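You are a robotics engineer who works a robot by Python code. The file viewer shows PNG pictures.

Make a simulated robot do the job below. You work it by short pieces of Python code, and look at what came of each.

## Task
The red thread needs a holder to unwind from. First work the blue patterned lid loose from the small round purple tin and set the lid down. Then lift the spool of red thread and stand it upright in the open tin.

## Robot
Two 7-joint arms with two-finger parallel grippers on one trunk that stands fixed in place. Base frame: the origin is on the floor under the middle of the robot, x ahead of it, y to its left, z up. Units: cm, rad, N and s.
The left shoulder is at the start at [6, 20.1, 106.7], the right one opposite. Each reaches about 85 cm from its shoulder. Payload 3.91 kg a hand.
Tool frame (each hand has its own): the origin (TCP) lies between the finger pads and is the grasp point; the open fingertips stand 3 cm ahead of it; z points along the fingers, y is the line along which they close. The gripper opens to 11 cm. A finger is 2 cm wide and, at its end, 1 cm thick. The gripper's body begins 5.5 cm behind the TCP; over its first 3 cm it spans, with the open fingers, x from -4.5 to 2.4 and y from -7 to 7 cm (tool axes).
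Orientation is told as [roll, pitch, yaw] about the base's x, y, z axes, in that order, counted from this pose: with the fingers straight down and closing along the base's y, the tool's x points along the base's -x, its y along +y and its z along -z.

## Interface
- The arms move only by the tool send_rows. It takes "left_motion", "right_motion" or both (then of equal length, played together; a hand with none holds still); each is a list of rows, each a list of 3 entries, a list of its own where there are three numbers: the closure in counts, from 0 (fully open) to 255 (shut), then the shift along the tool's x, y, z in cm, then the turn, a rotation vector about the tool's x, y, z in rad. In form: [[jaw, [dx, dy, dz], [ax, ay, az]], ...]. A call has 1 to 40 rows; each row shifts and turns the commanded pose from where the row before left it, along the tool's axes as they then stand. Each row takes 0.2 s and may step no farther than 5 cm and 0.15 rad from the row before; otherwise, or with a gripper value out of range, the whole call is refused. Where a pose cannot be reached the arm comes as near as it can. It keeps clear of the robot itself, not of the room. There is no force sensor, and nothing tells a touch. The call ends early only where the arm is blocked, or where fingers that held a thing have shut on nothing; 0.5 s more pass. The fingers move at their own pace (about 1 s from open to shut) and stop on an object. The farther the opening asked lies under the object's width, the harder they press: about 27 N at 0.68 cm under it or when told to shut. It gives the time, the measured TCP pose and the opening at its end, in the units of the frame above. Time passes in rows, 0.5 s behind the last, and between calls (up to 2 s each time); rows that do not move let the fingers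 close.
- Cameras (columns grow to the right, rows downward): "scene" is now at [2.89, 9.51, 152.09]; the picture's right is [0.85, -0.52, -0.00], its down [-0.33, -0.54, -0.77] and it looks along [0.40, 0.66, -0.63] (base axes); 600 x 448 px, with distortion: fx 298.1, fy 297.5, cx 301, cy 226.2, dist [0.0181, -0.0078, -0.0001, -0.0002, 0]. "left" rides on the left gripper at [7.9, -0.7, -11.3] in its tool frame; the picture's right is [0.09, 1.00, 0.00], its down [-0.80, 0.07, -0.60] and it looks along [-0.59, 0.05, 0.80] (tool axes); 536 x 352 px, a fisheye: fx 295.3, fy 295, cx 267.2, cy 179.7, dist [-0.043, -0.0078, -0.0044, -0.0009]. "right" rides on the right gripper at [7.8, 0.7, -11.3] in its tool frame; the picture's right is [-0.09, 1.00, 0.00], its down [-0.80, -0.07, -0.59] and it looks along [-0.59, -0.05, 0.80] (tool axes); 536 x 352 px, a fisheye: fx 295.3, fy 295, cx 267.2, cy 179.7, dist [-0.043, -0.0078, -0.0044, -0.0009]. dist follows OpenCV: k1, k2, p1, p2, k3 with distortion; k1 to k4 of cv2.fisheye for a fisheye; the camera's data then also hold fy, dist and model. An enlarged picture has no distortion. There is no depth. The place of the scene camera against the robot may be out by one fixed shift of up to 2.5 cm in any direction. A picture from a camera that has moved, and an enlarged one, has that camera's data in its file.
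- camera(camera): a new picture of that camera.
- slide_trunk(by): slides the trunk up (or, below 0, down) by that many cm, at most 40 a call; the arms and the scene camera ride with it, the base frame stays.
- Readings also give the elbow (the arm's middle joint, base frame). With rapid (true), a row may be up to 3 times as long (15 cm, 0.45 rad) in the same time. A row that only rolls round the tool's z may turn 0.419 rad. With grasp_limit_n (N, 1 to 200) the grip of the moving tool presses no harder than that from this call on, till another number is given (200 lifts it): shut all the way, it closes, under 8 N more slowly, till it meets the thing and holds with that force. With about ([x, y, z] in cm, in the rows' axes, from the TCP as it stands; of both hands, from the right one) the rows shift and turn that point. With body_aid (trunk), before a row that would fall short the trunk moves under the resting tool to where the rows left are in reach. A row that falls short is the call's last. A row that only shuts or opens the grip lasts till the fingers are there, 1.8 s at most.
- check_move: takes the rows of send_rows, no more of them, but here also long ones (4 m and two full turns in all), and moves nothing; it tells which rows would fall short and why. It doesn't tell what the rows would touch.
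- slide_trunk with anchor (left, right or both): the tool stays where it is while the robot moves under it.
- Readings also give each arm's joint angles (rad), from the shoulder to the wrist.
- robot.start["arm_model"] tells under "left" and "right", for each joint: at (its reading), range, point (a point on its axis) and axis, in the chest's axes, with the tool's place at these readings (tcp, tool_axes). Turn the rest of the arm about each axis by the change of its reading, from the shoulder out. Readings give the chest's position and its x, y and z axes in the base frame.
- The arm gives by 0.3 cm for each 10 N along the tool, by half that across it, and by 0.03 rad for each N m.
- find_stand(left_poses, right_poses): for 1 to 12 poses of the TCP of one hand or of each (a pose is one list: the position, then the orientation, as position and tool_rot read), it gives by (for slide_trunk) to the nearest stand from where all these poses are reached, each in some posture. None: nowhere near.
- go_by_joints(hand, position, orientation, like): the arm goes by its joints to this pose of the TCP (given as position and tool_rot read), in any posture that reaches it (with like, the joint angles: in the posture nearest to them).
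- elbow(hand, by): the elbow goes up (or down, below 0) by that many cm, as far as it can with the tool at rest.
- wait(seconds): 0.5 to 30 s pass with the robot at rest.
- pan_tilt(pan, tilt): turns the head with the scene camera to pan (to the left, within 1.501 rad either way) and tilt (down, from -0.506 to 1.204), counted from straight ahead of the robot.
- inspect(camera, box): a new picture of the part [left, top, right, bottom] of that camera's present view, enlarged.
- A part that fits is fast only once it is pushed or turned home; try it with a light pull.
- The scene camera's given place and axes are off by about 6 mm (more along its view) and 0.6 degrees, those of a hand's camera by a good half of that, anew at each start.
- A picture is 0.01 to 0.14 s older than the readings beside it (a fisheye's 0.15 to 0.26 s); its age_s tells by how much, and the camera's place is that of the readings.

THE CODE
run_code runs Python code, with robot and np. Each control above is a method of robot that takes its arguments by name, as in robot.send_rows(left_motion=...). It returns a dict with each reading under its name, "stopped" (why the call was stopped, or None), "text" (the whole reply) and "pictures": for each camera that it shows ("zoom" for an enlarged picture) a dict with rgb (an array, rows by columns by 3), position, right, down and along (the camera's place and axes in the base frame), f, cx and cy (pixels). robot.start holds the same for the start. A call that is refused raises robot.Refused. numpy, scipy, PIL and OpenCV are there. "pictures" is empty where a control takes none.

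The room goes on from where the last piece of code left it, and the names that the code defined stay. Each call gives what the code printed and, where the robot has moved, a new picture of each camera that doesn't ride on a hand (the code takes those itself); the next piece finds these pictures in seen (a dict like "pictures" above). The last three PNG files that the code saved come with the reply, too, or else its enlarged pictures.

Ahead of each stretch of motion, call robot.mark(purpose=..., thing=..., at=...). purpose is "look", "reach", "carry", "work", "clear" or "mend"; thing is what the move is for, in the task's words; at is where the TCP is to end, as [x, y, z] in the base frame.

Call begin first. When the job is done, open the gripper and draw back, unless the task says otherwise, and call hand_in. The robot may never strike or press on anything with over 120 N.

Request:
begin()

```text
The code runs in /workdir/runs/start0.
time_s: 0.0
left_position: [18.24, 56.76, 107.52]
left_tool_rot: [-0.002, 0.001, 0.0]
left_opening: 10.99
left_joint angles: [1.107, -0.049, -0.04, 1.656, -0.154, 1.216, -1.117]
left_elbow: [5.37, 30.14, 138.98]
right_position: [44.53, 2.06, 107.47]
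right_tool_rot: [-0.002, 0.0, 0.002]
right_opening: 11.0
right_joint angles: [-0.761, 0.639, -0.202, 1.428, -0.176, 1.286, 0.654]
right_elbow: [20.57, -16.41, 136.94]
trunk travel left (down, up): [-51.1, 7.9]
chest position: [0.12, 0.05, 106.67]
chest axes: [[1.0, 0.0, -0.0012], [0.0, 1.0, -0.0012], [0.0012, 0.0012, 1.0]]
head pan, tilt: [1.021, 0.686]
at 0 s; pictures: scene
```

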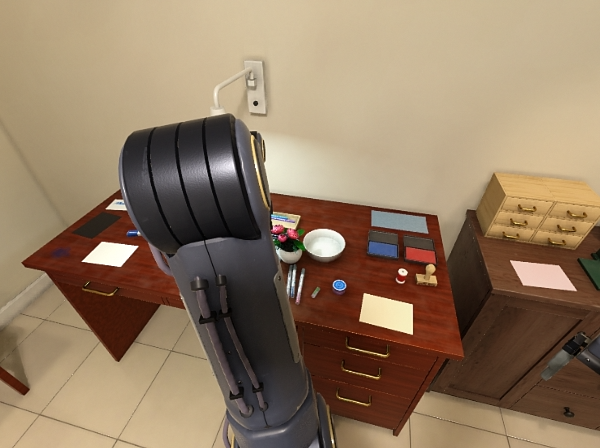

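```python
from PIL import Image
import cv2, json
print(robot.start.keys())
print(robot.start['arm_model'])
def save(p,name):
    Image.fromarray(p['rgb']).save(name)
def info(p):
    print({k:(v if k!='rgb' else v.shape) for k,v in p.items()})
info(robot.start['pictures']['scene'])
z=robot.inspect(camera='scene',box=[310,230,450,335]); z1=z['pictures']['zoom']; info(z1); save(z1,'z1.png')
l=robot.camera(camera='left')['pictures']['left']; info(l); save(l,'l.png')
r=robot.camera(camera='right')['pictures']['right']; info(r); save(r,'r.png')
```

```text
dict_keys(['stopped', 'text', 'time_s', 'left_position', 'left_tool_rot', 'left_opening', 'left_joint angles', 'left_elbow', 'right_position', 'right_tool_rot', 'right_opening', 'right_joint angles', 'right_elbow', 'trunk travel left (down, up)', 'chest position', 'chest axes', 'head pan, tilt', 'pictures', 'arm_model'])
{'left': {'at': [1.10671, -0.04904, -0.03927, 1.65579, -0.15324, 1.21719, -1.11614], 'range': [[-2.25147, 2.25147], [-1.46608, 2.05949], [-2.56563, 2.56563], [0.03491, 2.6529], [-2.86234, 2.86234], [-2.00713, 2.00713], [-3.00197, 3.00197]], 'point': [[5.89, 14.51, -15.07], [5.88, 20.01, 0.05], [5.64, 23.05, 9.72], [5.1, 30.16, 32.29], [9.21, 38.58, 28.85], [17.96, 56.47, 21.54], [17.97, 56.48, 14.54]], 'axis': [[-0.0011, 0.3418, 0.9398], [-0.8941, 0.4206, -0.154], [0.0231, -0.3001, -0.9536], [-0.911, 0.3867, -0.1437], [-0.4123, -0.8434, 0.3445], [-0.8985, 0.439, -0.0005], [-0.0013, -0.0015, 1.0]], 'slides': [False, False, False, False, False, False, False], 'tcp': [17.99, 56.5, 1.04], 'tool_axes': [[-1.0, -0.0001, -0.0013], [-0.0001, 1.0, 0.0015], [0.0013, 0.0015, -1.0]]}, 'right': {'at': [-0.76114, 0.63949, -0.20159, 1.42733, -0.17698, 1.28561, 0.65415], 'range': [[-2.25147, 2.25147], [-1.46608, 2.05949],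 [-2.56563, 2.56563], [0.03491, 2.6529], [-2.86234, 2.86234], [-2.00713, 2.00713], [-3.00197, 3.00197]], 'point': [[5.89, -14.73, -15.11], [5.88, -20.27, 0.0], [10.25, -19.15, 9.09], [20.45, -16.54, 30.27], [28.06, -10.71, 27.49], [44.23, 1.69, 21.56], [44.24, 1.7, 14.56]], 'axis': [[0.0011, 0.344, -0.939], [-0.69, 0.6799, 0.2483], [0.4311, 0.1105, 0.8955], [-0.5596, 0.8113, 0.1693], [0.7622, 0.584, -0.2792], [-0.6082, 0.7938, 0.0003], [0.0016, 0.0015, -1.0]], 'slides': [False, False, False, False, False, False, False], 'tcp': [44.26, 1.72, 1.06], 'tool_axes': [[-1.0, 0.0004, -0.0016], [0.0004, 1.0, 0.0015], [0.0016, 0.0015, -1.0]]}}
{'position': array([  2.89,   9.51, 152.09]), 'right': array([ 8.523e-01, -5.231e-01, -4.000e-04]), 'down': array([-0.3322, -0.5408, -0.7728]), 'along': array([ 0.4041,  0.6588, -0.6347]), 'f': 298.1, 'cx': 301.0, 'cy': 226.2, 'fy': 297.5, 'dist': array([ 0.0181, -0.0078, -0.0001, -0.0002,  0.    ]), 'model': 'radial', 'age_s': 0.12, 'rgb': (448, 600, 3)}
{'position': array([  2.89,   9.51, 152.09]), 'right': array([ 8.523e-01, -5.231e-01, -4.000e-04]), 'down': array([-0.3322, -0.5408, -0.7728]), 'along': array([ 0.4041,  0.6588, -0.6347]), 'f': 1268.5, 'cx': -35.0, 'cy': -16.2, 'age_s': 0.12, 'rgb': (447, 600, 3)}
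{'position': array([ 10.42,  56.05, 118.78]), 'right': array([-0.0892,  0.996 , -0.0012]), 'down': array([0.8015, 0.0724, 0.5937]), 'along': array([ 0.5913,  0.0521, -0.8047]), 'f': 295.3, 'cx': 267.2, 'cy': 179.7, 'fy': 295.0, 'dist': array([-0.043 , -0.0078, -0.0044, -0.0009]), 'model': 'fisheye', 'age_s': 0.194, 'rgb': (352, 536, 3)}
{'position': array([ 36.72,   2.65, 118.81]), 'right': array([ 0.0886,  0.9961, -0.001 ]), 'down': array([ 0.8017, -0.0707,  0.5935]), 'along': array([ 0.5911, -0.0534, -0.8048]), 'f': 295.3, 'cx': 267.2, 'cy': 179.7, 'fy': 295.0, 'dist': array([-0.043 , -0.0078, -0.0044, -0.0009]), 'model': 'fisheye', 'age_s': 0.169, 'rgb': (352, 536, 3)}
at 0 s; pictures: z1.png, l.png, r.png
```

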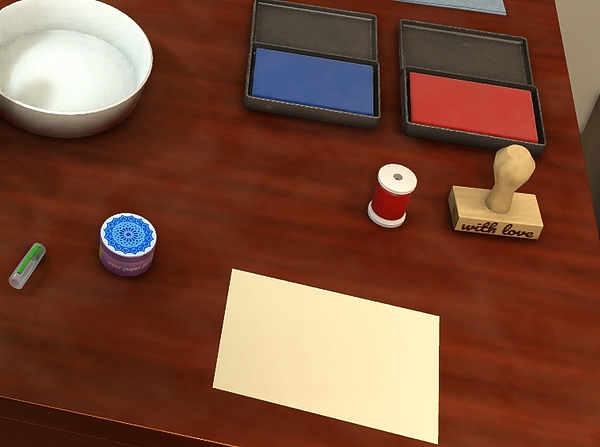

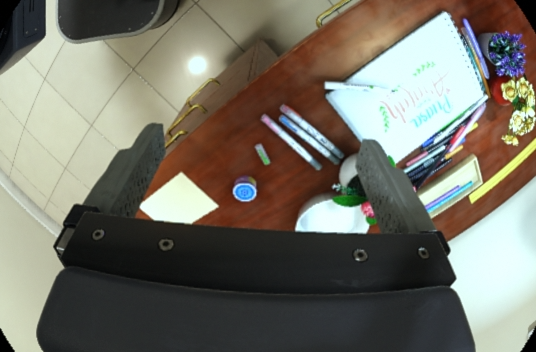

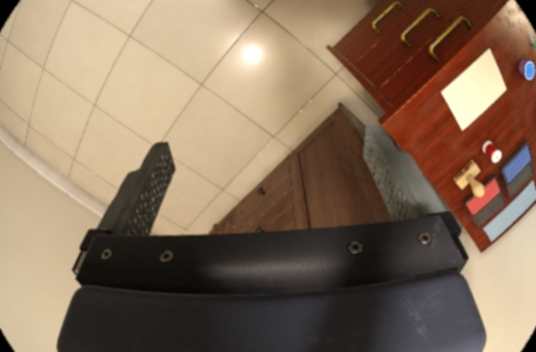

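```python
def zoom(cam,box,name=None):
    p=robot.inspect(camera=cam,box=box)['pictures']['zoom']
    if name: save(p,name)
    return p
zs=zoom('scene',[320,272,360,302],'zs.png'); info(zs)
zl=zoom('left',[220,170,274,206],'zl.png'); info(zl)
zr=zoom('right',[486,50,536,90],'zr.png'); info(zr)
```

```text
{'position': array([  2.89,   9.51, 152.09]), 'right': array([ 8.523e-01, -5.231e-01, -4.000e-04]), 'down': array([-0.3322, -0.5408, -0.7728]), 'along': array([ 0.4041,  0.6588, -0.6347]), 'f': 4436.2, 'cx': -279.6, 'cy': -682.4, 'age_s': 0.12, 'rgb': (447, 600, 3)}
{'position': array([ 10.42,  56.05, 118.78]), 'right': array([-0.0892,  0.996 , -0.0012]), 'down': array([0.8015, 0.0724, 0.5937]), 'along': array([ 0.5913,  0.0521, -0.8047]), 'f': 1999.5, 'cx': 406.4, 'cy': 211.0, 'age_s': 0.194, 'rgb': (536, 536, 3)}
{'position': array([ 36.72,   2.65, 118.81]), 'right': array([ 0.0886,  0.9961, -0.001 ]), 'down': array([ 0.8017, -0.0707,  0.5935]), 'along': array([ 0.5911, -0.0534, -0.8048]), 'f': 758.5, 'cx': -767.6, 'cy': 740.0, 'age_s': 0.169, 'rgb': (536, 536, 3)}
at 0 s; pictures: zs.png, zl.png, zr.png
```

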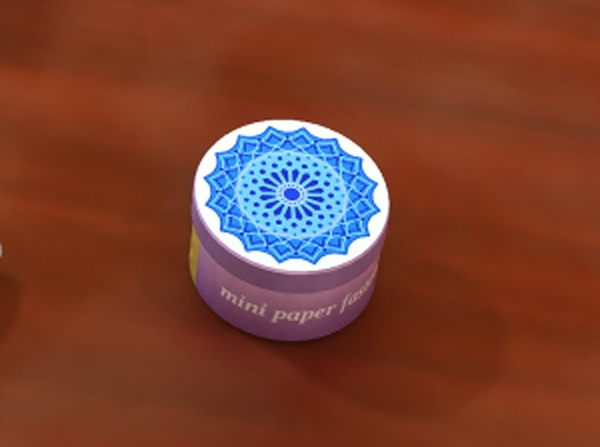

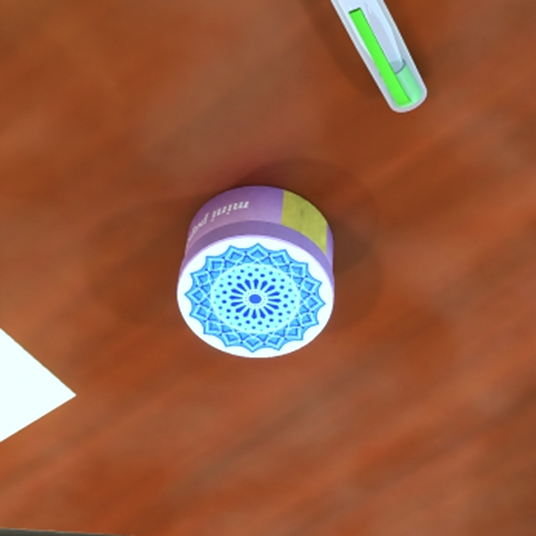

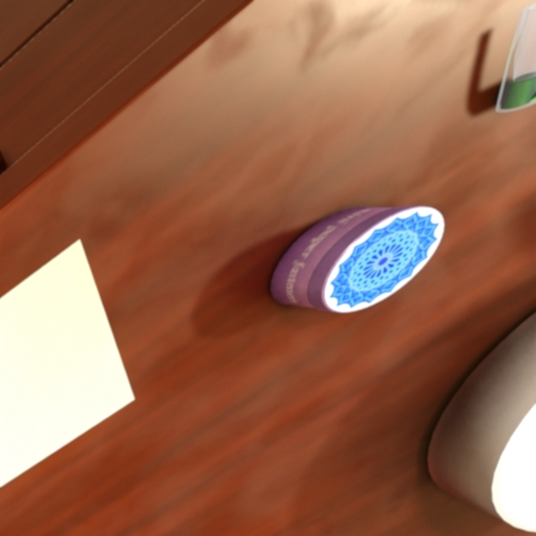

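```python
def ray(p,u,v):
    if 'model' in p and p.get('model')=='fisheye':
        K=np.array([[p['f'],0,p['cx']],[0,p['fy'],p['cy']],[0,0,1]])
        x,y=cv2.fisheye.undistortPoints(np.array([[[u,v]]],float),K,np.array(p['dist'],float))[0,0]
    elif 'dist' in p:
        K=np.array([[p['f'],0,p['cx']],[0,p['fy'],p['cy']],[0,0,1]])
        x,y=cv2.undistortPoints(np.array([[[u,v]]],float),K,np.array(p['dist'],float))[0,0]
    else:
        x=(u-p['cx'])/p['f']; y=(v-p['cy'])/p['f']
    d=np.array(p['right'])*x+np.array(p['down'])*y+np.array(p['along'])
    return np.array(p['position'],float), d/np.linalg.norm(d)
def tri(*rs):
    A=np.zeros((3,3));b=np.zeros(3)
    for o,d in rs:
        M=np.eye(3)-np.outer(d,d);A+=M;b+=M@o
    X=np.linalg.solve(A,b)
    return X,[round(float(np.linalg.norm(np.cross(X-o,d))),2) for o,d in rs]
def onz(r,z):
    o,d=r; return o+d*(z-o[2])/d[2]
def proj(p,X):
    X=np.atleast_2d(np.array(X,float))-np.array(p['position'])
    c=np.stack([X@np.array(p['right']),X@np.array(p['down']),X@np.array(p['along'])],1)
    if p.get('model')=='fisheye':
        K=np.array([[p['f'],0,p['cx']],[0,p['fy'],p['cy']],[0,0,1]])
        return cv2.fisheye.projectPoints(c[None],np.zeros(3),np.zeros(3),K,np.array(p['dist'],float))[0][0]
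    if 'dist' in p:
        K=np.array([[p['f'],0,p['cx']],[0,p['fy'],p['cy']],[0,0,1]])
        return cv2.projectPoints(c,np.zeros(3),np.zeros(3),K,np.array(p['dist'],float))[0][:,0]
    return np.stack([c[:,0]/c[:,2]*p['f']+p['cx'],c[:,1]/c[:,2]*p['f']+p['cy']],1)
np.set_printoptions(precision=3,suppress=True)
a,b,c=ray(zs,291.5,193.5),ray(zl,255,298.5),ray(zr,383,261)
print(tri(a,b,c),tri(a,b),tri(b,c),tri(a,c))
# paper corner
a,b,c=ray(z1,232.5,268.5),ray(zl,76,395),ray(zr,135,399.5)
print(tri(a,b,c),tri(a,b),tri(b,c),tri(a,c))
print(tri(ray(z1,213,387.5),ray(zr,80,239)))
zs2=zoom('scene',[382,261,422,291],'zs2.png')
zr2=zoom('right',[470,130,515,175],'zr2.png')
```

```text
(array([44.516, 55.043, 77.656]), [0.66, 0.51, 0.16]) (array([44.803, 55.133, 77.368]), [0.57, 0.57]) (array([44.241, 55.043, 77.459]), [0.18, 0.18]) (array([44.54 , 54.672, 78.257]), [0.37, 0.37])
(array([50.561, 49.913, 75.243]), [0.64, 0.5, 0.16]) (array([50.932, 49.971, 74.873]), [0.55, 0.55]) (array([50.283, 49.93 , 75.067]), [0.19, 0.19]) (array([50.461, 49.47 , 76.003]), [0.35, 0.35])
(array([42.678, 42.407, 76.139]), [0.33, 0.33])
at 0 s; pictures: zs2.png, zr2.png
```

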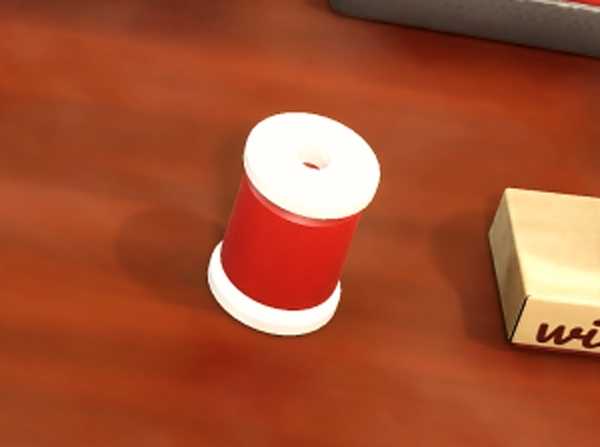

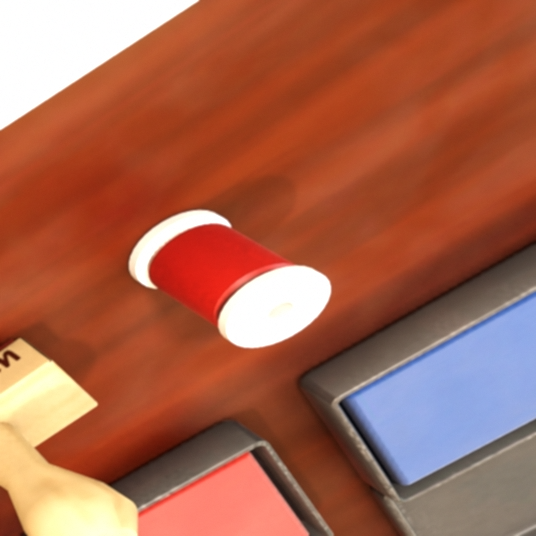

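```python
print(tri(ray(zs2,313,157),ray(zr2,281,309)))
f1=zoom('scene',[520,320,600,400],'f1.png')
f2=zoom('left',[70,110,190,230],'f2.png')
f3=zoom('left',[340,125,460,245],'f3.png')
```

```text
(array([64.024, 47.397, 80.065]), [0.41, 0.41])
at 0 s; pictures: f1.png, f2.png, f3.png
```

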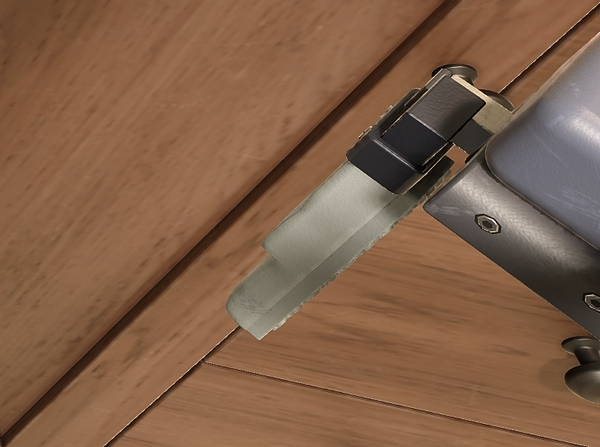

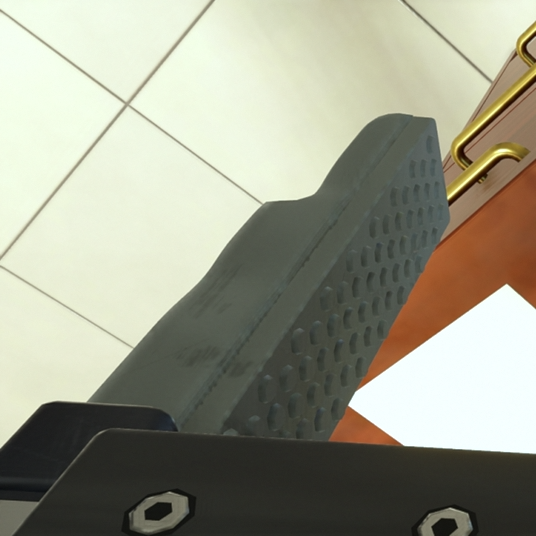

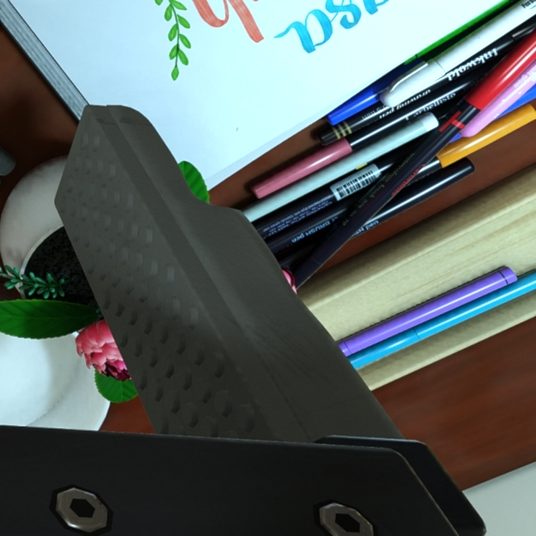

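```python
from scipy.spatial.transform import Rotation as Rot
R0=np.diag([-1.,1,-1])
def Rtool(rpy): return Rot.from_euler('xyz',rpy).as_matrix()@R0
def rpy_of(R): return Rot.from_matrix(R@R0.T).as_euler('xyz')
S=robot.start
pL=np.array(S['left_position']);RL=Rtool(S['left_tool_rot'])
def pad(p,u,v,y):
    o,d=ray(p,u,v); o=RL.T@(o-pL); d=RL.T@d
    return o+d*(y-o[1])/d[1]
for uv in [(435,119),(449,222),(330,437),(222,425)]: print(pad(f2,*uv,-5.5))
for uv in [(86,106),(55,203),(147,430),(265,425)]: print(pad(f3,*uv,5.5))
big=zoom('scene',[230,190,480,376],'big.png')
zl2=zoom('left',[228,172,262,206],'zl2.png')
zs3=zoom('scene',[327,277,353,297],'zs3.png')
```

```text
[ 1.217 -5.5    1.904]
[-0.583 -5.5    1.862]
[-0.591 -5.5   -3.086]
[ 1.217 -5.5   -4.771]
[0.594 5.5   3.197]
[-1.356  5.5    3.16 ]
[-1.558  5.5   -2.118]
[ 0.527  5.5   -3.96 ]
at 0 s; pictures: big.png, zl2.png, zs3.png
```

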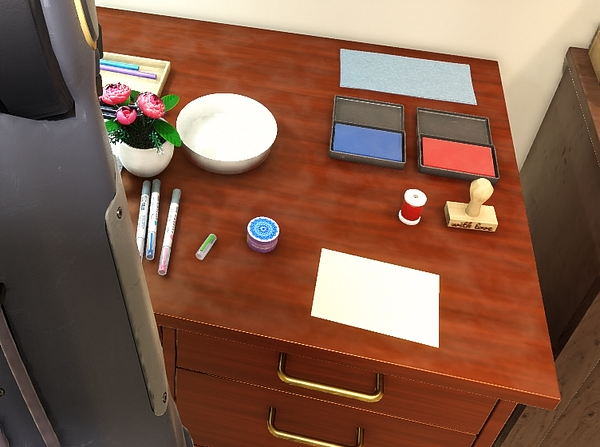

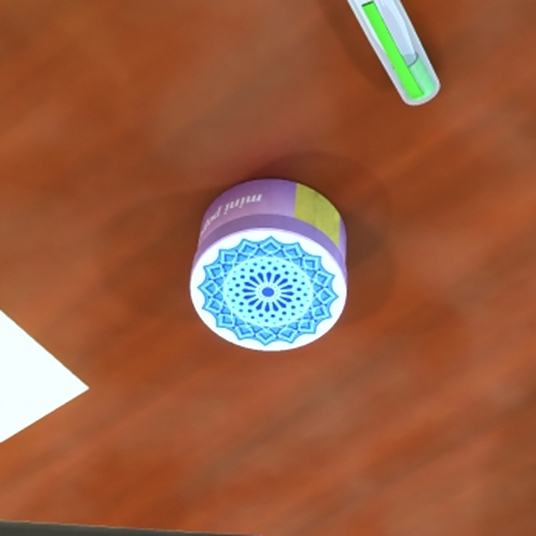

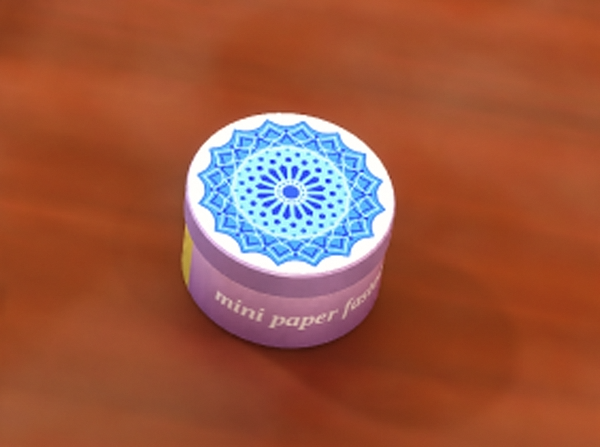

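```python
def ortho(p,x0,x1,y0,y1,z,s=14,off=(0,0,0)):
    xs=np.arange(x0,x1,1/s);ys=np.arange(y1,y0,-1/s)
    X,Y=np.meshgrid(xs,ys);P=np.stack([X.ravel(),Y.ravel(),np.full(X.size,z)],1)+np.array(off)
    uv=proj(p,P).astype(np.float32)
    im=cv2.remap(p['rgb'],uv[:,0].reshape(X.shape),uv[:,1].reshape(X.shape),cv2.INTER_LINEAR).copy()
    for x in range(int(np.ceil(x0/5)*5),x1,5):
        cv2.line(im,(int((x-x0)*s),0),(int((x-x0)*s),im.shape[0]),(0,255,0),1);cv2.putText(im,str(x),(int((x-x0)*s)+2,12),0,0.4,(255,255,0))
    for y in range(int(np.ceil(y0/5)*5),y1,5):
        cv2.line(im,(0,int((y1-y)*s)),(im.shape[1],int((y1-y)*s)),(0,255,0),1);cv2.putText(im,str(y),(2,int((y1-y)*s)-2),0,0.4,(255,255,0))
    return im
Image.fromarray(ortho(big,15,85,20,90,75.2,s=12)).save('o1.png')
Image.fromarray(ortho(l,0,70,30,100,75.1,s=12)).save('o2.png')
```

```text
at 0 s; pictures: o1.png, o2.png
```

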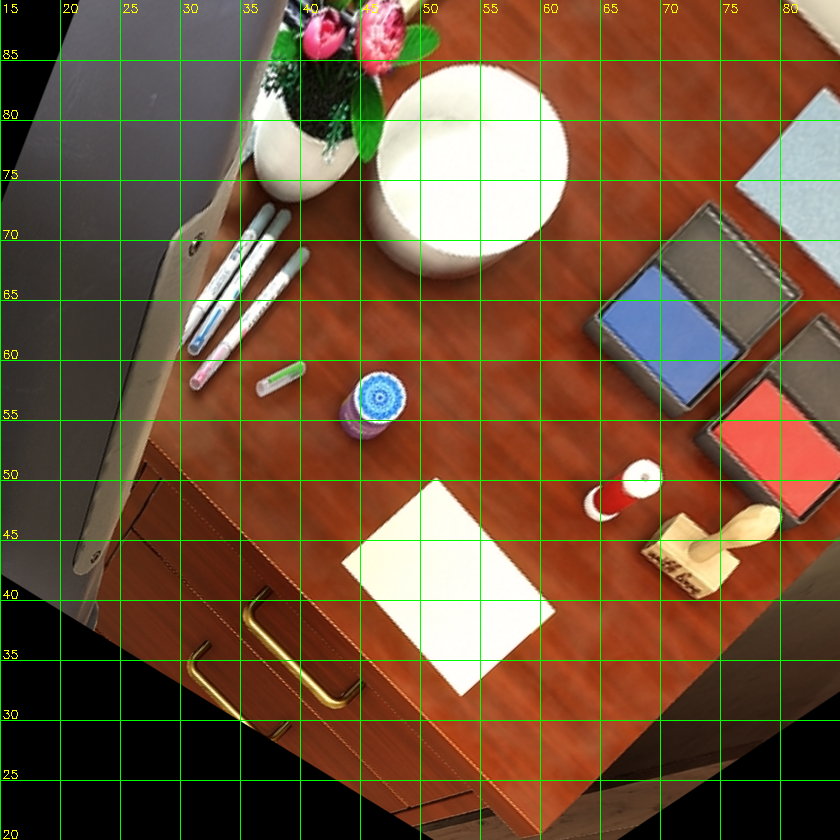

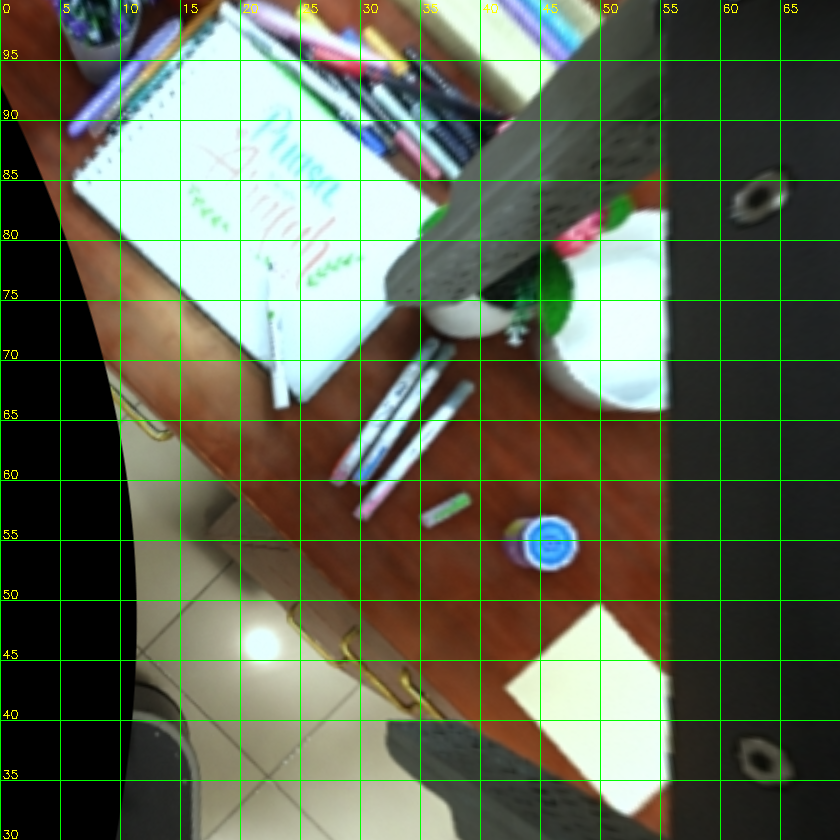

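```python
from scipy.spatial.transform import Slerp
from scipy.interpolate import PchipInterpolator
cmd={'left':[np.array(S['left_position'],float),Rtool(S['left_tool_rot']),0.],
     'right':[np.array(S['right_position'],float),Rtool(S['right_tool_rot']),0.]}
def cnt(w): return float(np.clip(255*(1-w/11),0,255))
def Rz(a): return Rot.from_euler('z',a,degrees=True).as_matrix()
def Rhand(yaw,tilt=0):  # tilt: fingers swing outward (towards azimuth yaw)
    return Rz(yaw)@Rot.from_euler('y',-tilt,degrees=True).as_matrix()@R0
def bez(P,s):
    P=[np.array(p,float) for p in P]
    while len(P)>1: P=[(1-s)*a+s*b for a,b in zip(P[:-1],P[1:])]
    return P[0]
def ease(t): return 0.5-0.5*np.cos(np.pi*t)
def path(start,p1,R1=None,jaw=None,n=10,via=(),rot_span=(0,1),jaw_span=(0,1)):
    p0,Ra,j0=start
    R1=Ra if R1 is None else R1; jaw=j0 if jaw is None else jaw
    rv=Rot.from_matrix(Ra.T@R1).as_rotvec(); out=[]
    for i in range(1,n+1):
        t=i/n; s=ease(t)
        sr=ease(np.clip((t-rot_span[0])/(rot_span[1]-rot_span[0]),0,1))
        sj=np.clip((t-jaw_span[0])/(jaw_span[1]-jaw_span[0]),0,1)
        out.append([bez([p0,*via,p1],s),Ra@Rot.from_rotvec(rv*sr).as_matrix(),j0+(jaw-j0)*sj])
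    return out
def rows_of(start,poses):
    p,R,_=start; rows=[]
    for q,Q,j in poses:
        rows.append([int(round(j)),[float(x) for x in R.T@(q-p)],[float(x) for x in Rot.from_matrix(R.T@Q).as_rotvec()]]); p,R=q,Q
    return rows
def kw(left,right):
    k={}
    if left: k['left_motion']=rows_of(cmd['left'],left)
    if right: k['right_motion']=rows_of(cmd['right'],right)
    for h,v in k.items(): print(h,len(v),'max step',round(max(np.linalg.norm(r[1]) for r in v),2),round(max(np.linalg.norm(r[2]) for r in v),3))
    return k
def check(left=None,right=None): print(robot.check_move(**kw(left,right))['text'])
last=S
def go(left=None,right=None,**extra):
    global last
    last=robot.send_rows(**kw(left,right),**extra)
    if left: cmd['left']=list(left[-1])
    if right: cmd['right']=list(right[-1])
    print(last['text']); print('stopped:',last['stopped'])
    for h in cmd: print(h,'meas-cmd',np.array(last[h+'_position'])-cmd[h][0],Rot.from_matrix(Rtool(last[h+'_tool_rot'])@cmd[h][1].T).as_rotvec())
    return last
A=path(cmd['left'],[44.3,55,85.5],Rhand(-30),cnt(6.5),n=16,via=[[42,55.2,102]])
check(left=A)
# whole plan, coarse
Lp=[[np.array([44.3,55,85.5]),Rhand(-30),100],[np.array([44.3,55,79.8]),Rhand(-30),100],[np.array([44.3,47,95]),Rhand(-30),100],[np.array([44.3,47,95]),Rhand(-30),100]]
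a=np.array([.5,.866,0])
Rp=[cmd['right'],cmd['right'],[np.array([44.3,47,90.5])-a*9,Rhand(60,90),100],[np.array([44.3,47,90.5])-a*1.5,Rhand(60,90),100]]
check(Lp,Rp)
for tl in (0,10,20):
    check([[np.array([44.3,55,90]),Rhand(0),100],[np.array([63.5,47.5,88]),Rhand(20,tl),100],[np.array([63.5,47.5,80.5]),Rhand(20,tl),100]])
g1=zoom('right',[125,125,195,195],'g1.png'); g2=zoom('right',[345,110,415,180],'g2.png')
```

```text
left_motion 16 max step 3.51 0.051
every row is in reach
left_motion 4 max step 34.16 0.524
right_motion 4 max step 41.11 1.823
left hand would fall short: row 3 (row 3: the arm would meet the other arm; short by 2.1 cm and 0.0 rad; another posture of the arm reaches the last pose; with body_aid the robot looks for a place from which the rows are in reach)
left_motion 3 max step 31.45 0.349
every row is in reach
left_motion 3 max step 31.45 0.39
every row is in reach
left_motion 3 max step 31.45 0.492
every row is in reach
at 0 s; pictures: scene, g1.png, g2.png
```

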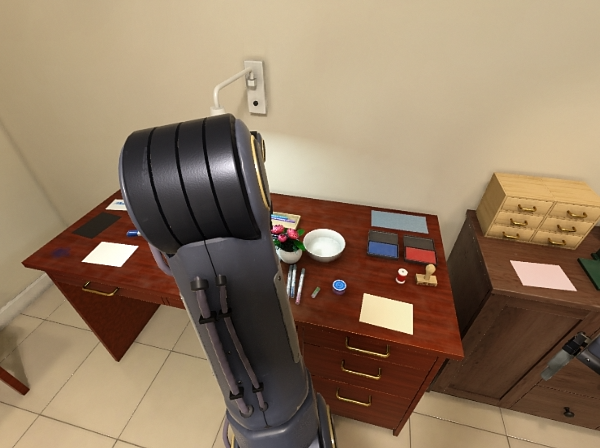

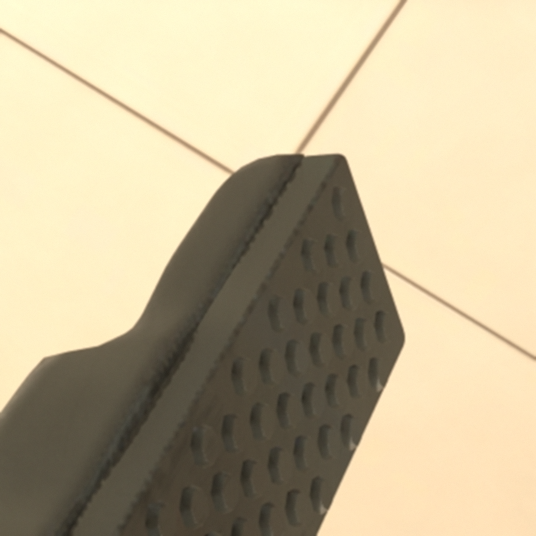

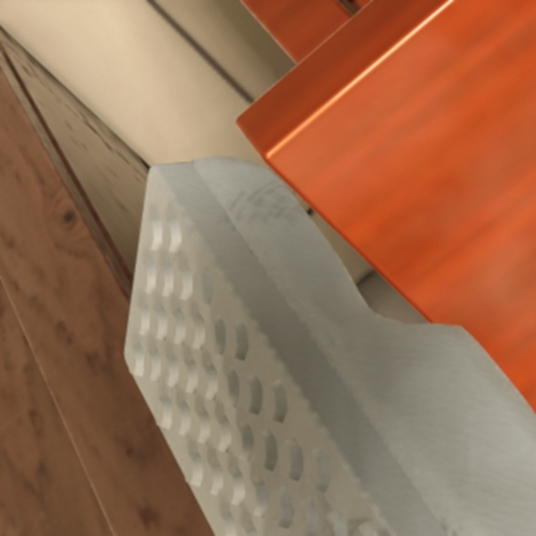

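```python
pR=np.array(S['right_position']);RR=Rtool(S['right_tool_rot'])
def padR(p,u,v,y):
    o,d=ray(p,u,v); o=RR.T@(o-pR); d=RR.T@d
    return o+d*(y-o[1])/d[1]
print(padR(g1,344,154,-5.5),padR(g1,406,338,-5.5),padR(g2,149,166,5.5),padR(g2,124,356,5.5))
def qcheck(left=None,right=None):
    k={}
    if left: k['left_motion']=rows_of(cmd['left'],left)
    if right: k['right_motion']=rows_of(cmd['right'],right)
    try: return robot.check_move(**k)['text']
    except robot.Refused as e: return 'REFUSED '+str(e)
def test(yawL,al,tiltR,tiltL=0,H=(44.3,47,95),roll=0,jl=160,jr=100):
    H=np.array(H,float); Rl=Rhand(yawL,tiltL); Rr=Rhand(al,tiltR)@Rz(roll)
    c=H+Rl[:,2]*4.3   # right centre line crosses tin axis
    a=Rr[:,2]
    Lp=[[np.array([44.3,55,85.5]),Rl,jl],[H,Rl,jl]]+[[H,Rl,jl]]*5
    Rp=[cmd['right'],cmd['right']]+[[c-a*d,Rr,jr] for d in (18,10,6,3,1.5)]
    print(yawL,al,tiltR,tiltL,roll,'->',qcheck(Lp,Rp))
for yl in (-30,0,60,-120):
    for t in (90,110):
        test(yl,60,t)
```

```text
[ 0.875 -5.5    2.312] [-0.963 -5.5    2.303] [0.429 5.5   3.054] [-1.524  5.5    3.064]
-30 60 90 0 0 -> every row is in reach
-30 60 110 0 0 -> every row is in reach
0 60 90 0 0 -> every row is in reach
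0 60 110 0 0 -> every row is in reach
60 60 90 0 0 -> every row is in reach
60 60 110 0 0 -> every row is in reach
-120 60 90 0 0 -> every row is in reach
-120 60 110 0 0 -> every row is in reach
at 0 s; pictures: scene
```

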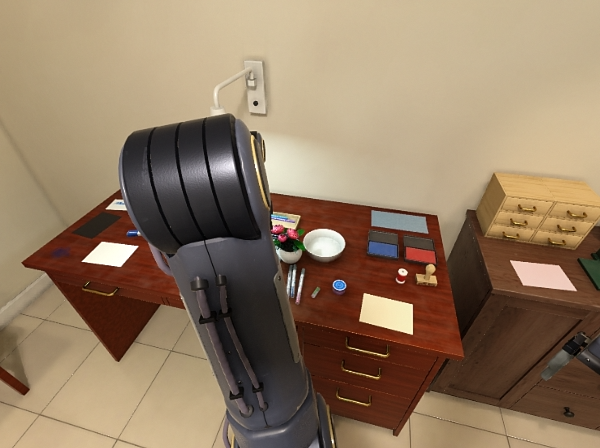

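```python
robot.mark(purpose='reach',thing='blue patterned lid',at=[44.3,55,79.6])
go(left=A)
st1=last
l1=robot.camera(camera='left')['pictures']['left']; save(l1,'l1.png'); info(l1)
def zoom_at(cam,pic,X,half,name=None):
    u,v=proj(pic,X)[0]
    hx=half*(600/448 if cam=='scene' else 1)
    return zoom(cam,[float(u-hx),float(v-half),float(u+hx),float(v+half)],name)
l1z=zoom_at('left',l1,[44.3,55,77],45,'l1z.png')
```

```text
left_motion 16 max step 3.51 0.051
time_s: 4.3
left_position: [44.21, 54.89, 85.62]
left_tool_rot: [0.001, 0.003, -0.52]
left_opening: 6.51
left_joint angles: [0.799, 0.723, 0.152, 1.314, -0.466, 0.93, -0.969]
left_elbow: [21.69, 43.97, 124.81]
right_position: [44.5, 2.09, 107.46]
right_tool_rot: [-0.002, 0.001, 0.002]
right_opening: 11.0
right_joint angles: [-0.763, 0.637, -0.201, 1.428, -0.178, 1.288, 0.656]
right_elbow: [20.66, -16.37, 136.95]
left joints allow a turn about the tool's z of: [2.269, -4.712]
trunk travel left (down, up): [-51.1, 7.9]
chest position: [0.19, 0.08, 106.63]
chest axes: [[1.0, 0.0, -0.0019], [0.0, 1.0, -0.0015], [0.0019, 0.0015, 1.0]]
head pan, tilt: [1.021, 0.686]
stopped: None
left meas-cmd [-0.09 -0.11  0.12] [0.002 0.002 0.004]
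right meas-cmd [-0.03  0.03 -0.01] [-0.     0.001  0.   ]
{'position': array([37.06, 58.37, 97.01]), 'right': array([ 0.418,  0.908, -0.001]), 'down': array([ 0.732, -0.336,  0.593]), 'along': array([ 0.538, -0.249, -0.805]), 'f': 295.3, 'cx': 267.2, 'cy': 179.7, 'fy': 295.0, 'dist': array([-0.043, -0.008, -0.004, -0.001]), 'model': 'fisheye', 'age_s': 0.192, 'rgb': (352, 536, 3)}
at 4 s; pictures: scene, l1.png, l1z.png
```

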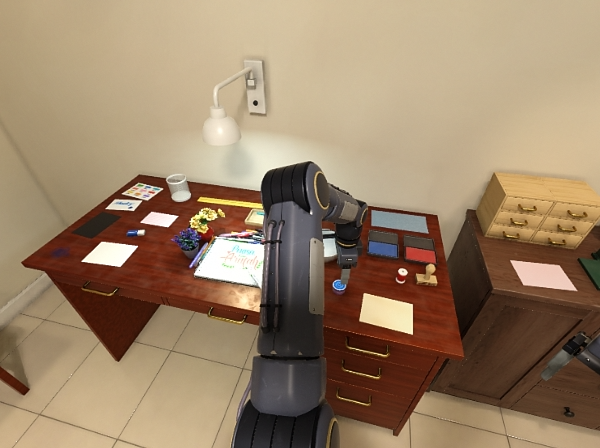

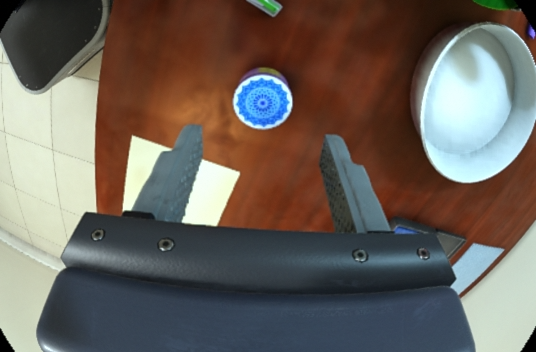

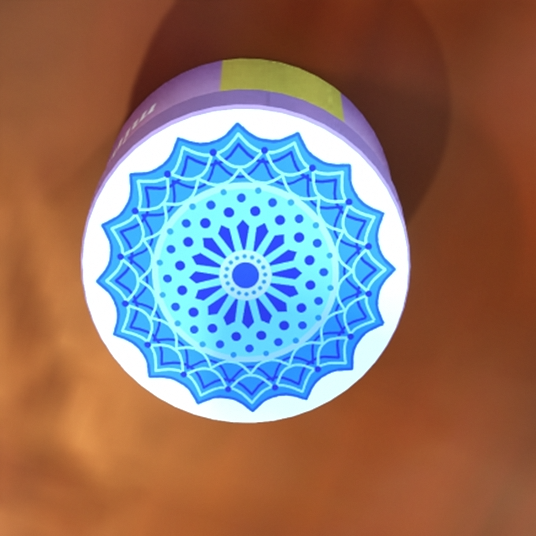

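```python
h1=zoom('left',[165,115,245,195],'h1.png'); h2=zoom('left',[300,120,360,180],'h2.png')
s1=zoom('scene',[315,255,373,298],'s1.png')
print(tri(ray(zl,255,298.5),ray(l1z,245,275)))
```

```text
(array([43.781, 54.953, 77.777]), [0.04, 0.04])
at 4 s; pictures: h1.png, h2.png, s1.png
```

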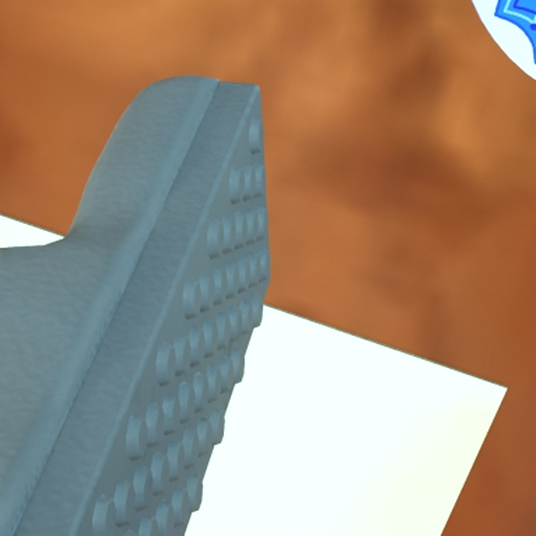

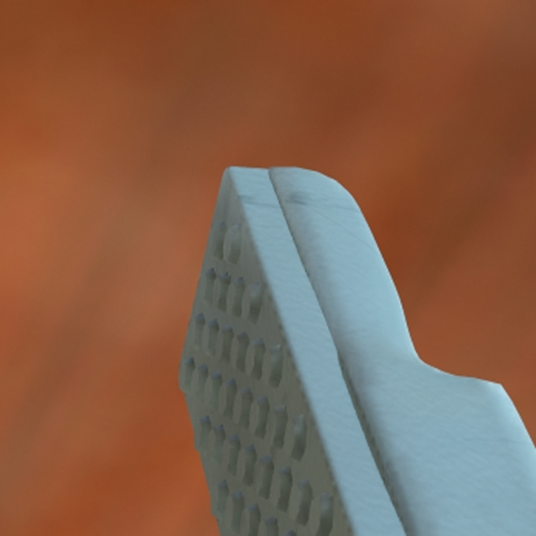

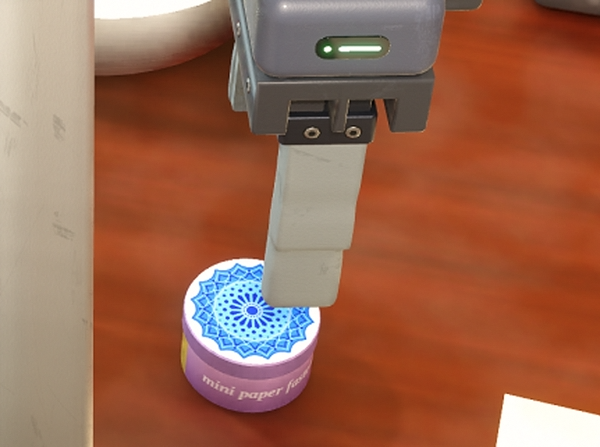

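```python
def mosaic(ps,name,cols=3,size=400):
    ims=[cv2.resize(p['rgb'],(size,size)) for p in ps]
    while len(ims)%cols: ims.append(np.zeros_like(ims[0]))
    Image.fromarray(np.vstack([np.hstack(ims[i:i+cols]) for i in range(0,len(ims),cols)])).save(name)
def zb(cam,u,v,h=22): return zoom(cam,[u-h,v-h,u+h,v+h])
scL=[zb('left',*uv) for uv in [(98,235),(166,245),(360,256),(424,253)]]
scR=[zb('right',*uv) for uv in [(106,254),(167,257),(355,247),(424,238)]]
mosaic(scL,'m1.png',2,536); mosaic(scR,'m2.png',2,536)
pb1=zb('left',133,135); pr1=zb('right',463,130); pr2=zb('right',442,93); pr3=zb('right',489,49)
mosaic([pb1,pr1,pr2,pr3],'m3.png',2,536)
```

```text
at 4 s; pictures: m1.png, m2.png, m3.png
```

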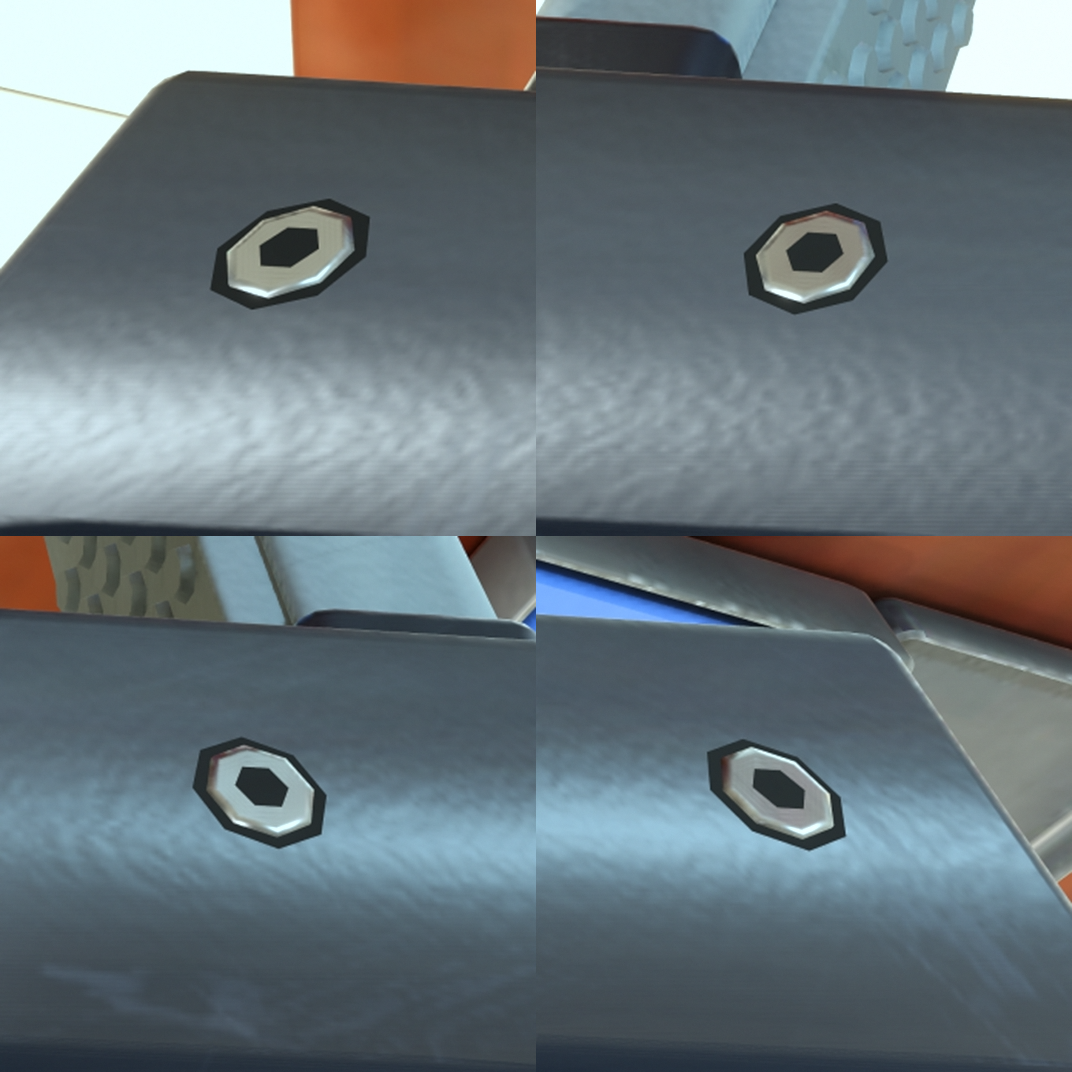

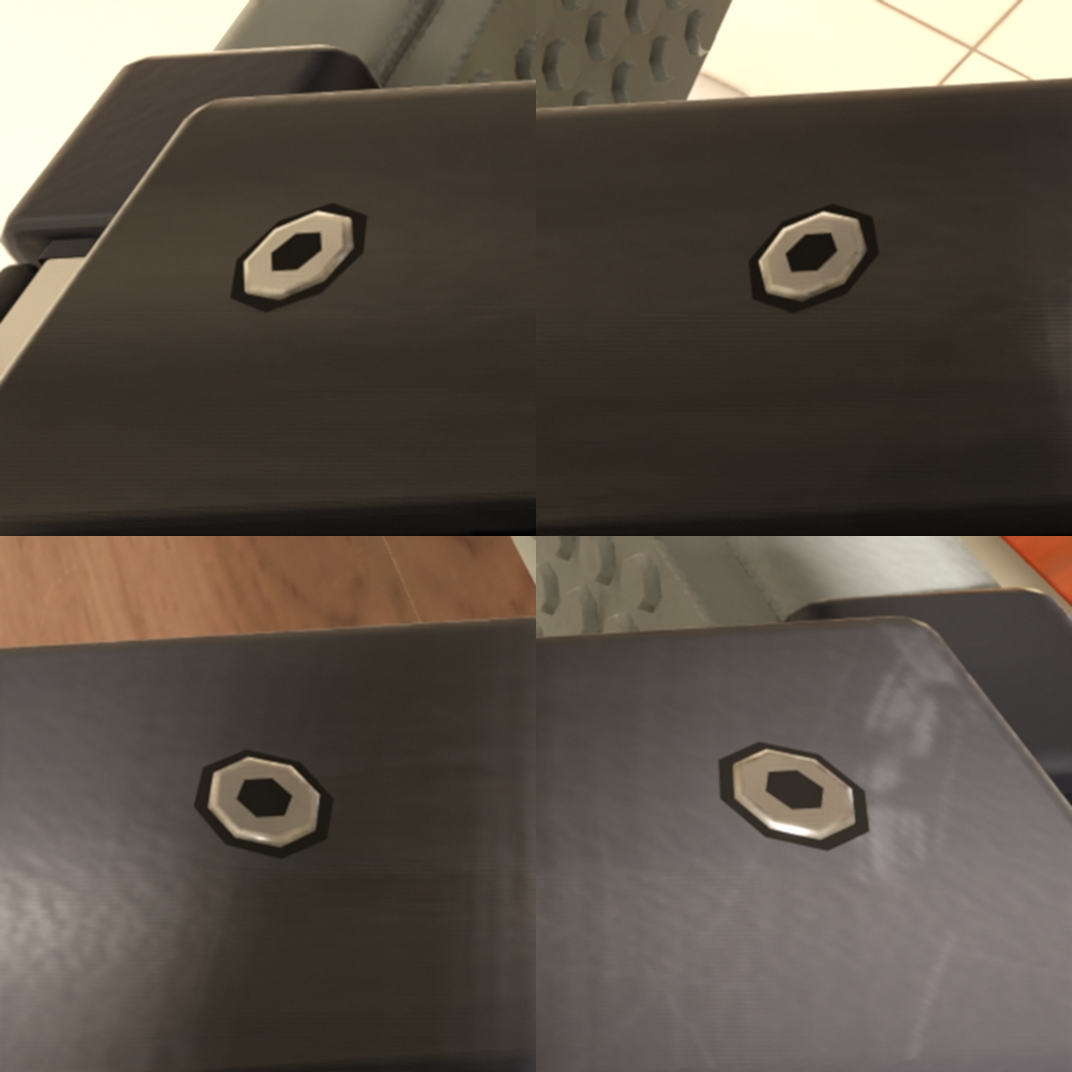

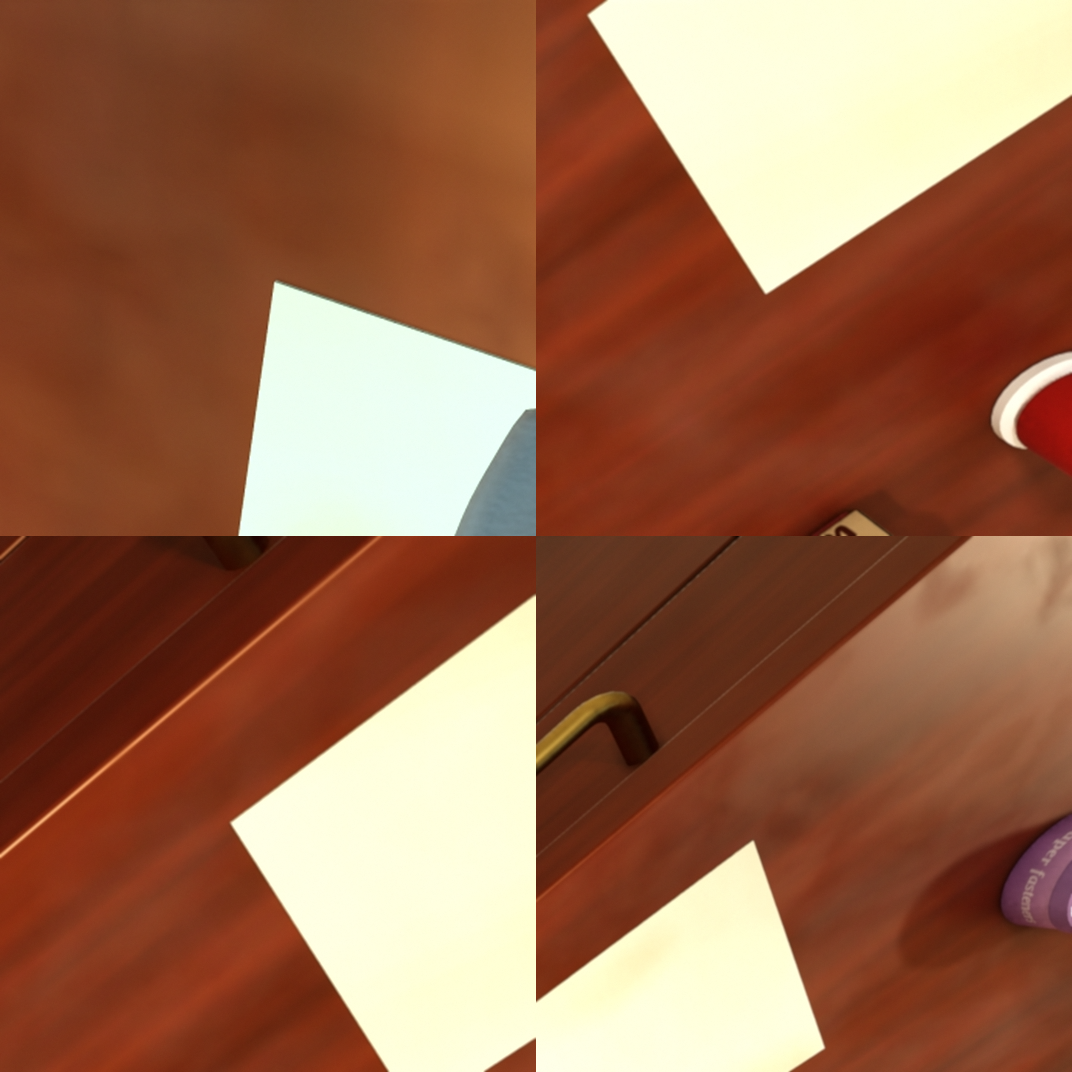

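```python
from scipy.optimize import least_squares
def camR(p): 
    M=np.stack([p['right'],p['down'],p['along']],1).astype(float); U,_,V=np.linalg.svd(M); return U@V
def dcam(p,u,v): return camR(p).T@ray(p,u,v)[1]
def tp(st,h): return np.array(st[h+'_position'],float),Rtool(st[h+'_tool_rot'])
OBS=[]  # cam, pic, uv, target, sigma(rad)
def ob(cam,p,uv,t,s=0.002): OBS.append((cam,np.array(p['position'],float),camR(p),dcam(p,*uv),t,s))
for cam,p,uv in [('scene',zs,(291.5,193.5)),('left',zl,(255,298.5)),('right',zr,(383,261)),('left',l1z,(245,275)),('scene',s1,(252,311))]: ob(cam,p,uv,('w','lid'))
for cam,p,uv in [('scene',z1,(232.5,268.5)),('left',zl,(76,395)),('right',zr,(135,399.5)),('left',h1,(507,388)),('scene',s1,(504,394)),('right',pr3,(825-536,1048-536))]: ob(cam,p,uv,('t','A'))
for cam,p,uv in [('scene',z1,(213,387.5)),('right',zr,(80,239)),('left',pb1,(275,282)),('right',pr3,(754-536,840-536))]: ob(cam,p,uv,('t','B'))
ob('left',l,(181,172),('t','B'),0.004)
for cam,p,uv in [('scene',z1,(439.5,316.5)),('right',pr1,(766-536,294))]: ob(cam,p,uv,('t','C'))
for cam,p,uv in [('scene',z1,(437.5,443)),('right',pr2,(230,822-536))]: ob(cam,p,uv,('t','D'))
ob('scene',zs2,(313,157),('w','spool')); ob('right',zr2,(281,309),('w','spool'))
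def tipob(cam,p,uv,st,h,sx,sy,s=0.002): ob(cam,p,uv,('tip',tp(st,h),st[h+'_opening'],sx,sy),s)
tipob('left',f2,(435,119),S,'left',1,-1);tipob('left',f2,(449,222),S,'left',-1,-1);tipob('left',f3,(86,106),S,'left',1,1);tipob('left',f3,(55,203),S,'left',-1,1)
tipob('left',h1,(260,84),st1,'left',1,-1);tipob('left',h1,(269,281),st1,'left',-1,-1,.003);tipob('left',h2,(227,167),st1,'left',1,1);tipob('left',h2,(180,383),st1,'left',-1,1,.003)
tipob('right',g1,(344,154),S,'right',1,-1);tipob('right',g1,(406,338),S,'right',-1,-1);tipob('right',g2,(149,166),S,'right',1,1);tipob('right',g2,(124,356),S,'right',-1,1)
for i,uv in enumerate([(289,247),(815-536,252),(262,787-536),(779-536,789-536)]): ob('left',scL[i],uv,('screw',tp(st1,'left'),i))
for i,uv in enumerate([(297,251),(811-536,252),(264,797-536),(795-536,790-536)]): ob('right',scR[i],uv,('screw',tp(st1,'right'),i))
PAR={'left':np.zeros(6),'right':np.zeros(6),'scene':np.zeros(6),'fing':np.array([0.05,0.95,2.8]),'screw':np.array([2.4,-6.5,2.3,4.4]),'zt':np.array([75.2]),
 'lid':np.array([44,55,77.7]),'spool':np.array([64,47.4,79.5]),'A':np.array([50.,50]),'B':np.array([42.,42.5]),'C':np.array([60.,38]),'D':np.array([52.,31])}
def target(P,t):
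    if t[0]=='w': return P[t[1]]
    if t[0]=='t': return np.r_[P[t[1]],P['zt']]
    p,R=t[1]
    if t[0]=='tip':
        d,w,L=P['fing']; return p+R@np.array([t[3]*w,t[4]*(t[2]/2+d),L])
    if t[0]=='screw':
        x,z,a,b=P['screw']; return p+R@np.array([x,[-b,-a,a,b][t[2]],z])
    if t[0]=='held': return p+R@P[t[2]]
def solve(verbose=True):
    keys=list(PAR); sz=np.cumsum([0]+[len(PAR[k]) for k in keys])
    un=lambda x:{k:x[sz[i]:sz[i+1]] for i,k in enumerate(keys)}
    def res(x):
        P=un(x); out=[]
        dR={c:Rot.from_rotvec(P[c][3:]).as_matrix() for c in ('left','right','scene')}
        for cam,o,Rc,d,t,s in OBS:
            v=dR[cam].T@(Rc.T@(target(P,t)-o)-P[cam][:3]); v/=np.linalg.norm(v)
            out+=list((v-d)/s)
        for c in ('left','right'): out+=list(P[c]/np.array([.25,.25,.35,.005,.005,.005]))
        out+=list(P['scene']/np.array([1,1,1.2,.008,.008,.008]))
        out+=[(P['fing'][0]-0.04)/0.05]
        return np.array(out)
    r=least_squares(res,np.concatenate([PAR[k] for k in keys]).astype(float),x_scale='jac')
    sd=un(np.sqrt(np.diag(np.linalg.inv(r.jac.T@r.jac)))); PAR.update(un(r.x))
    if verbose:
        for k in keys: print(k,PAR[k],'+-',sd[k])
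        print(np.round(np.linalg.norm(r.fun[:3*len(OBS)].reshape(-1,3),axis=1),1))
solve()
def fix(cam,p):
    q=dict(p); Rc=camR(p); q['position']=np.array(p['position'])+Rc@PAR[cam][:3]
    M=Rc@Rot.from_rotvec(PAR[cam][3:]).as_matrix(); q['right'],q['down'],q['along']=M.T
    return q
```

```text
left [ 0.107 -0.118 -0.114 -0.003  0.003  0.003] +- [0.027 0.131 0.178 0.002 0.002 0.002]
right [ 0.032 -0.307 -0.397 -0.004  0.005 -0.004] +- [0.041 0.132 0.179 0.002 0.002 0.001]
scene [-0.725  0.366 -0.109 -0.002 -0.004  0.   ] +- [0.593 0.623 0.657 0.006 0.006 0.006]
fing [0.089 0.977 2.721] +- [0.034 0.014 0.227]
screw [ 2.834 -7.061  2.345  4.273] +- [0.206 0.272 0.093 0.168]
zt [75.461] +- [0.244]
lid [43.737 55.169 77.898] +- [0.081 0.05  0.275]
spool [63.269 47.833 79.867] +- [0.362 0.461 0.529]
A [49.765 50.097] +- [0.084 0.063]
B [42.01  43.067] +- [0.072 0.079]
C [59.685 39.132] +- [0.154 0.155]
D [51.889 32.08 ] +- [0.134 0.131]
[0.2 1.1 0.1 0.5 0.1 0.2 1.1 0.4 0.6 0.1 0.1 0.2 0.2 0.2 0.3 0.6 0.4 0.3
 0.3 0.2 0.1 0.1 1.9 2.1 3.2 2.3 2.3 1.2 2.7 2.1 0.7 1.  0.4 0.3 0.3 0.2
 0.3 0.6 0.7 0.3 0.2 0.6]
at 4 s; pictures: none, as the robot has not moved
```

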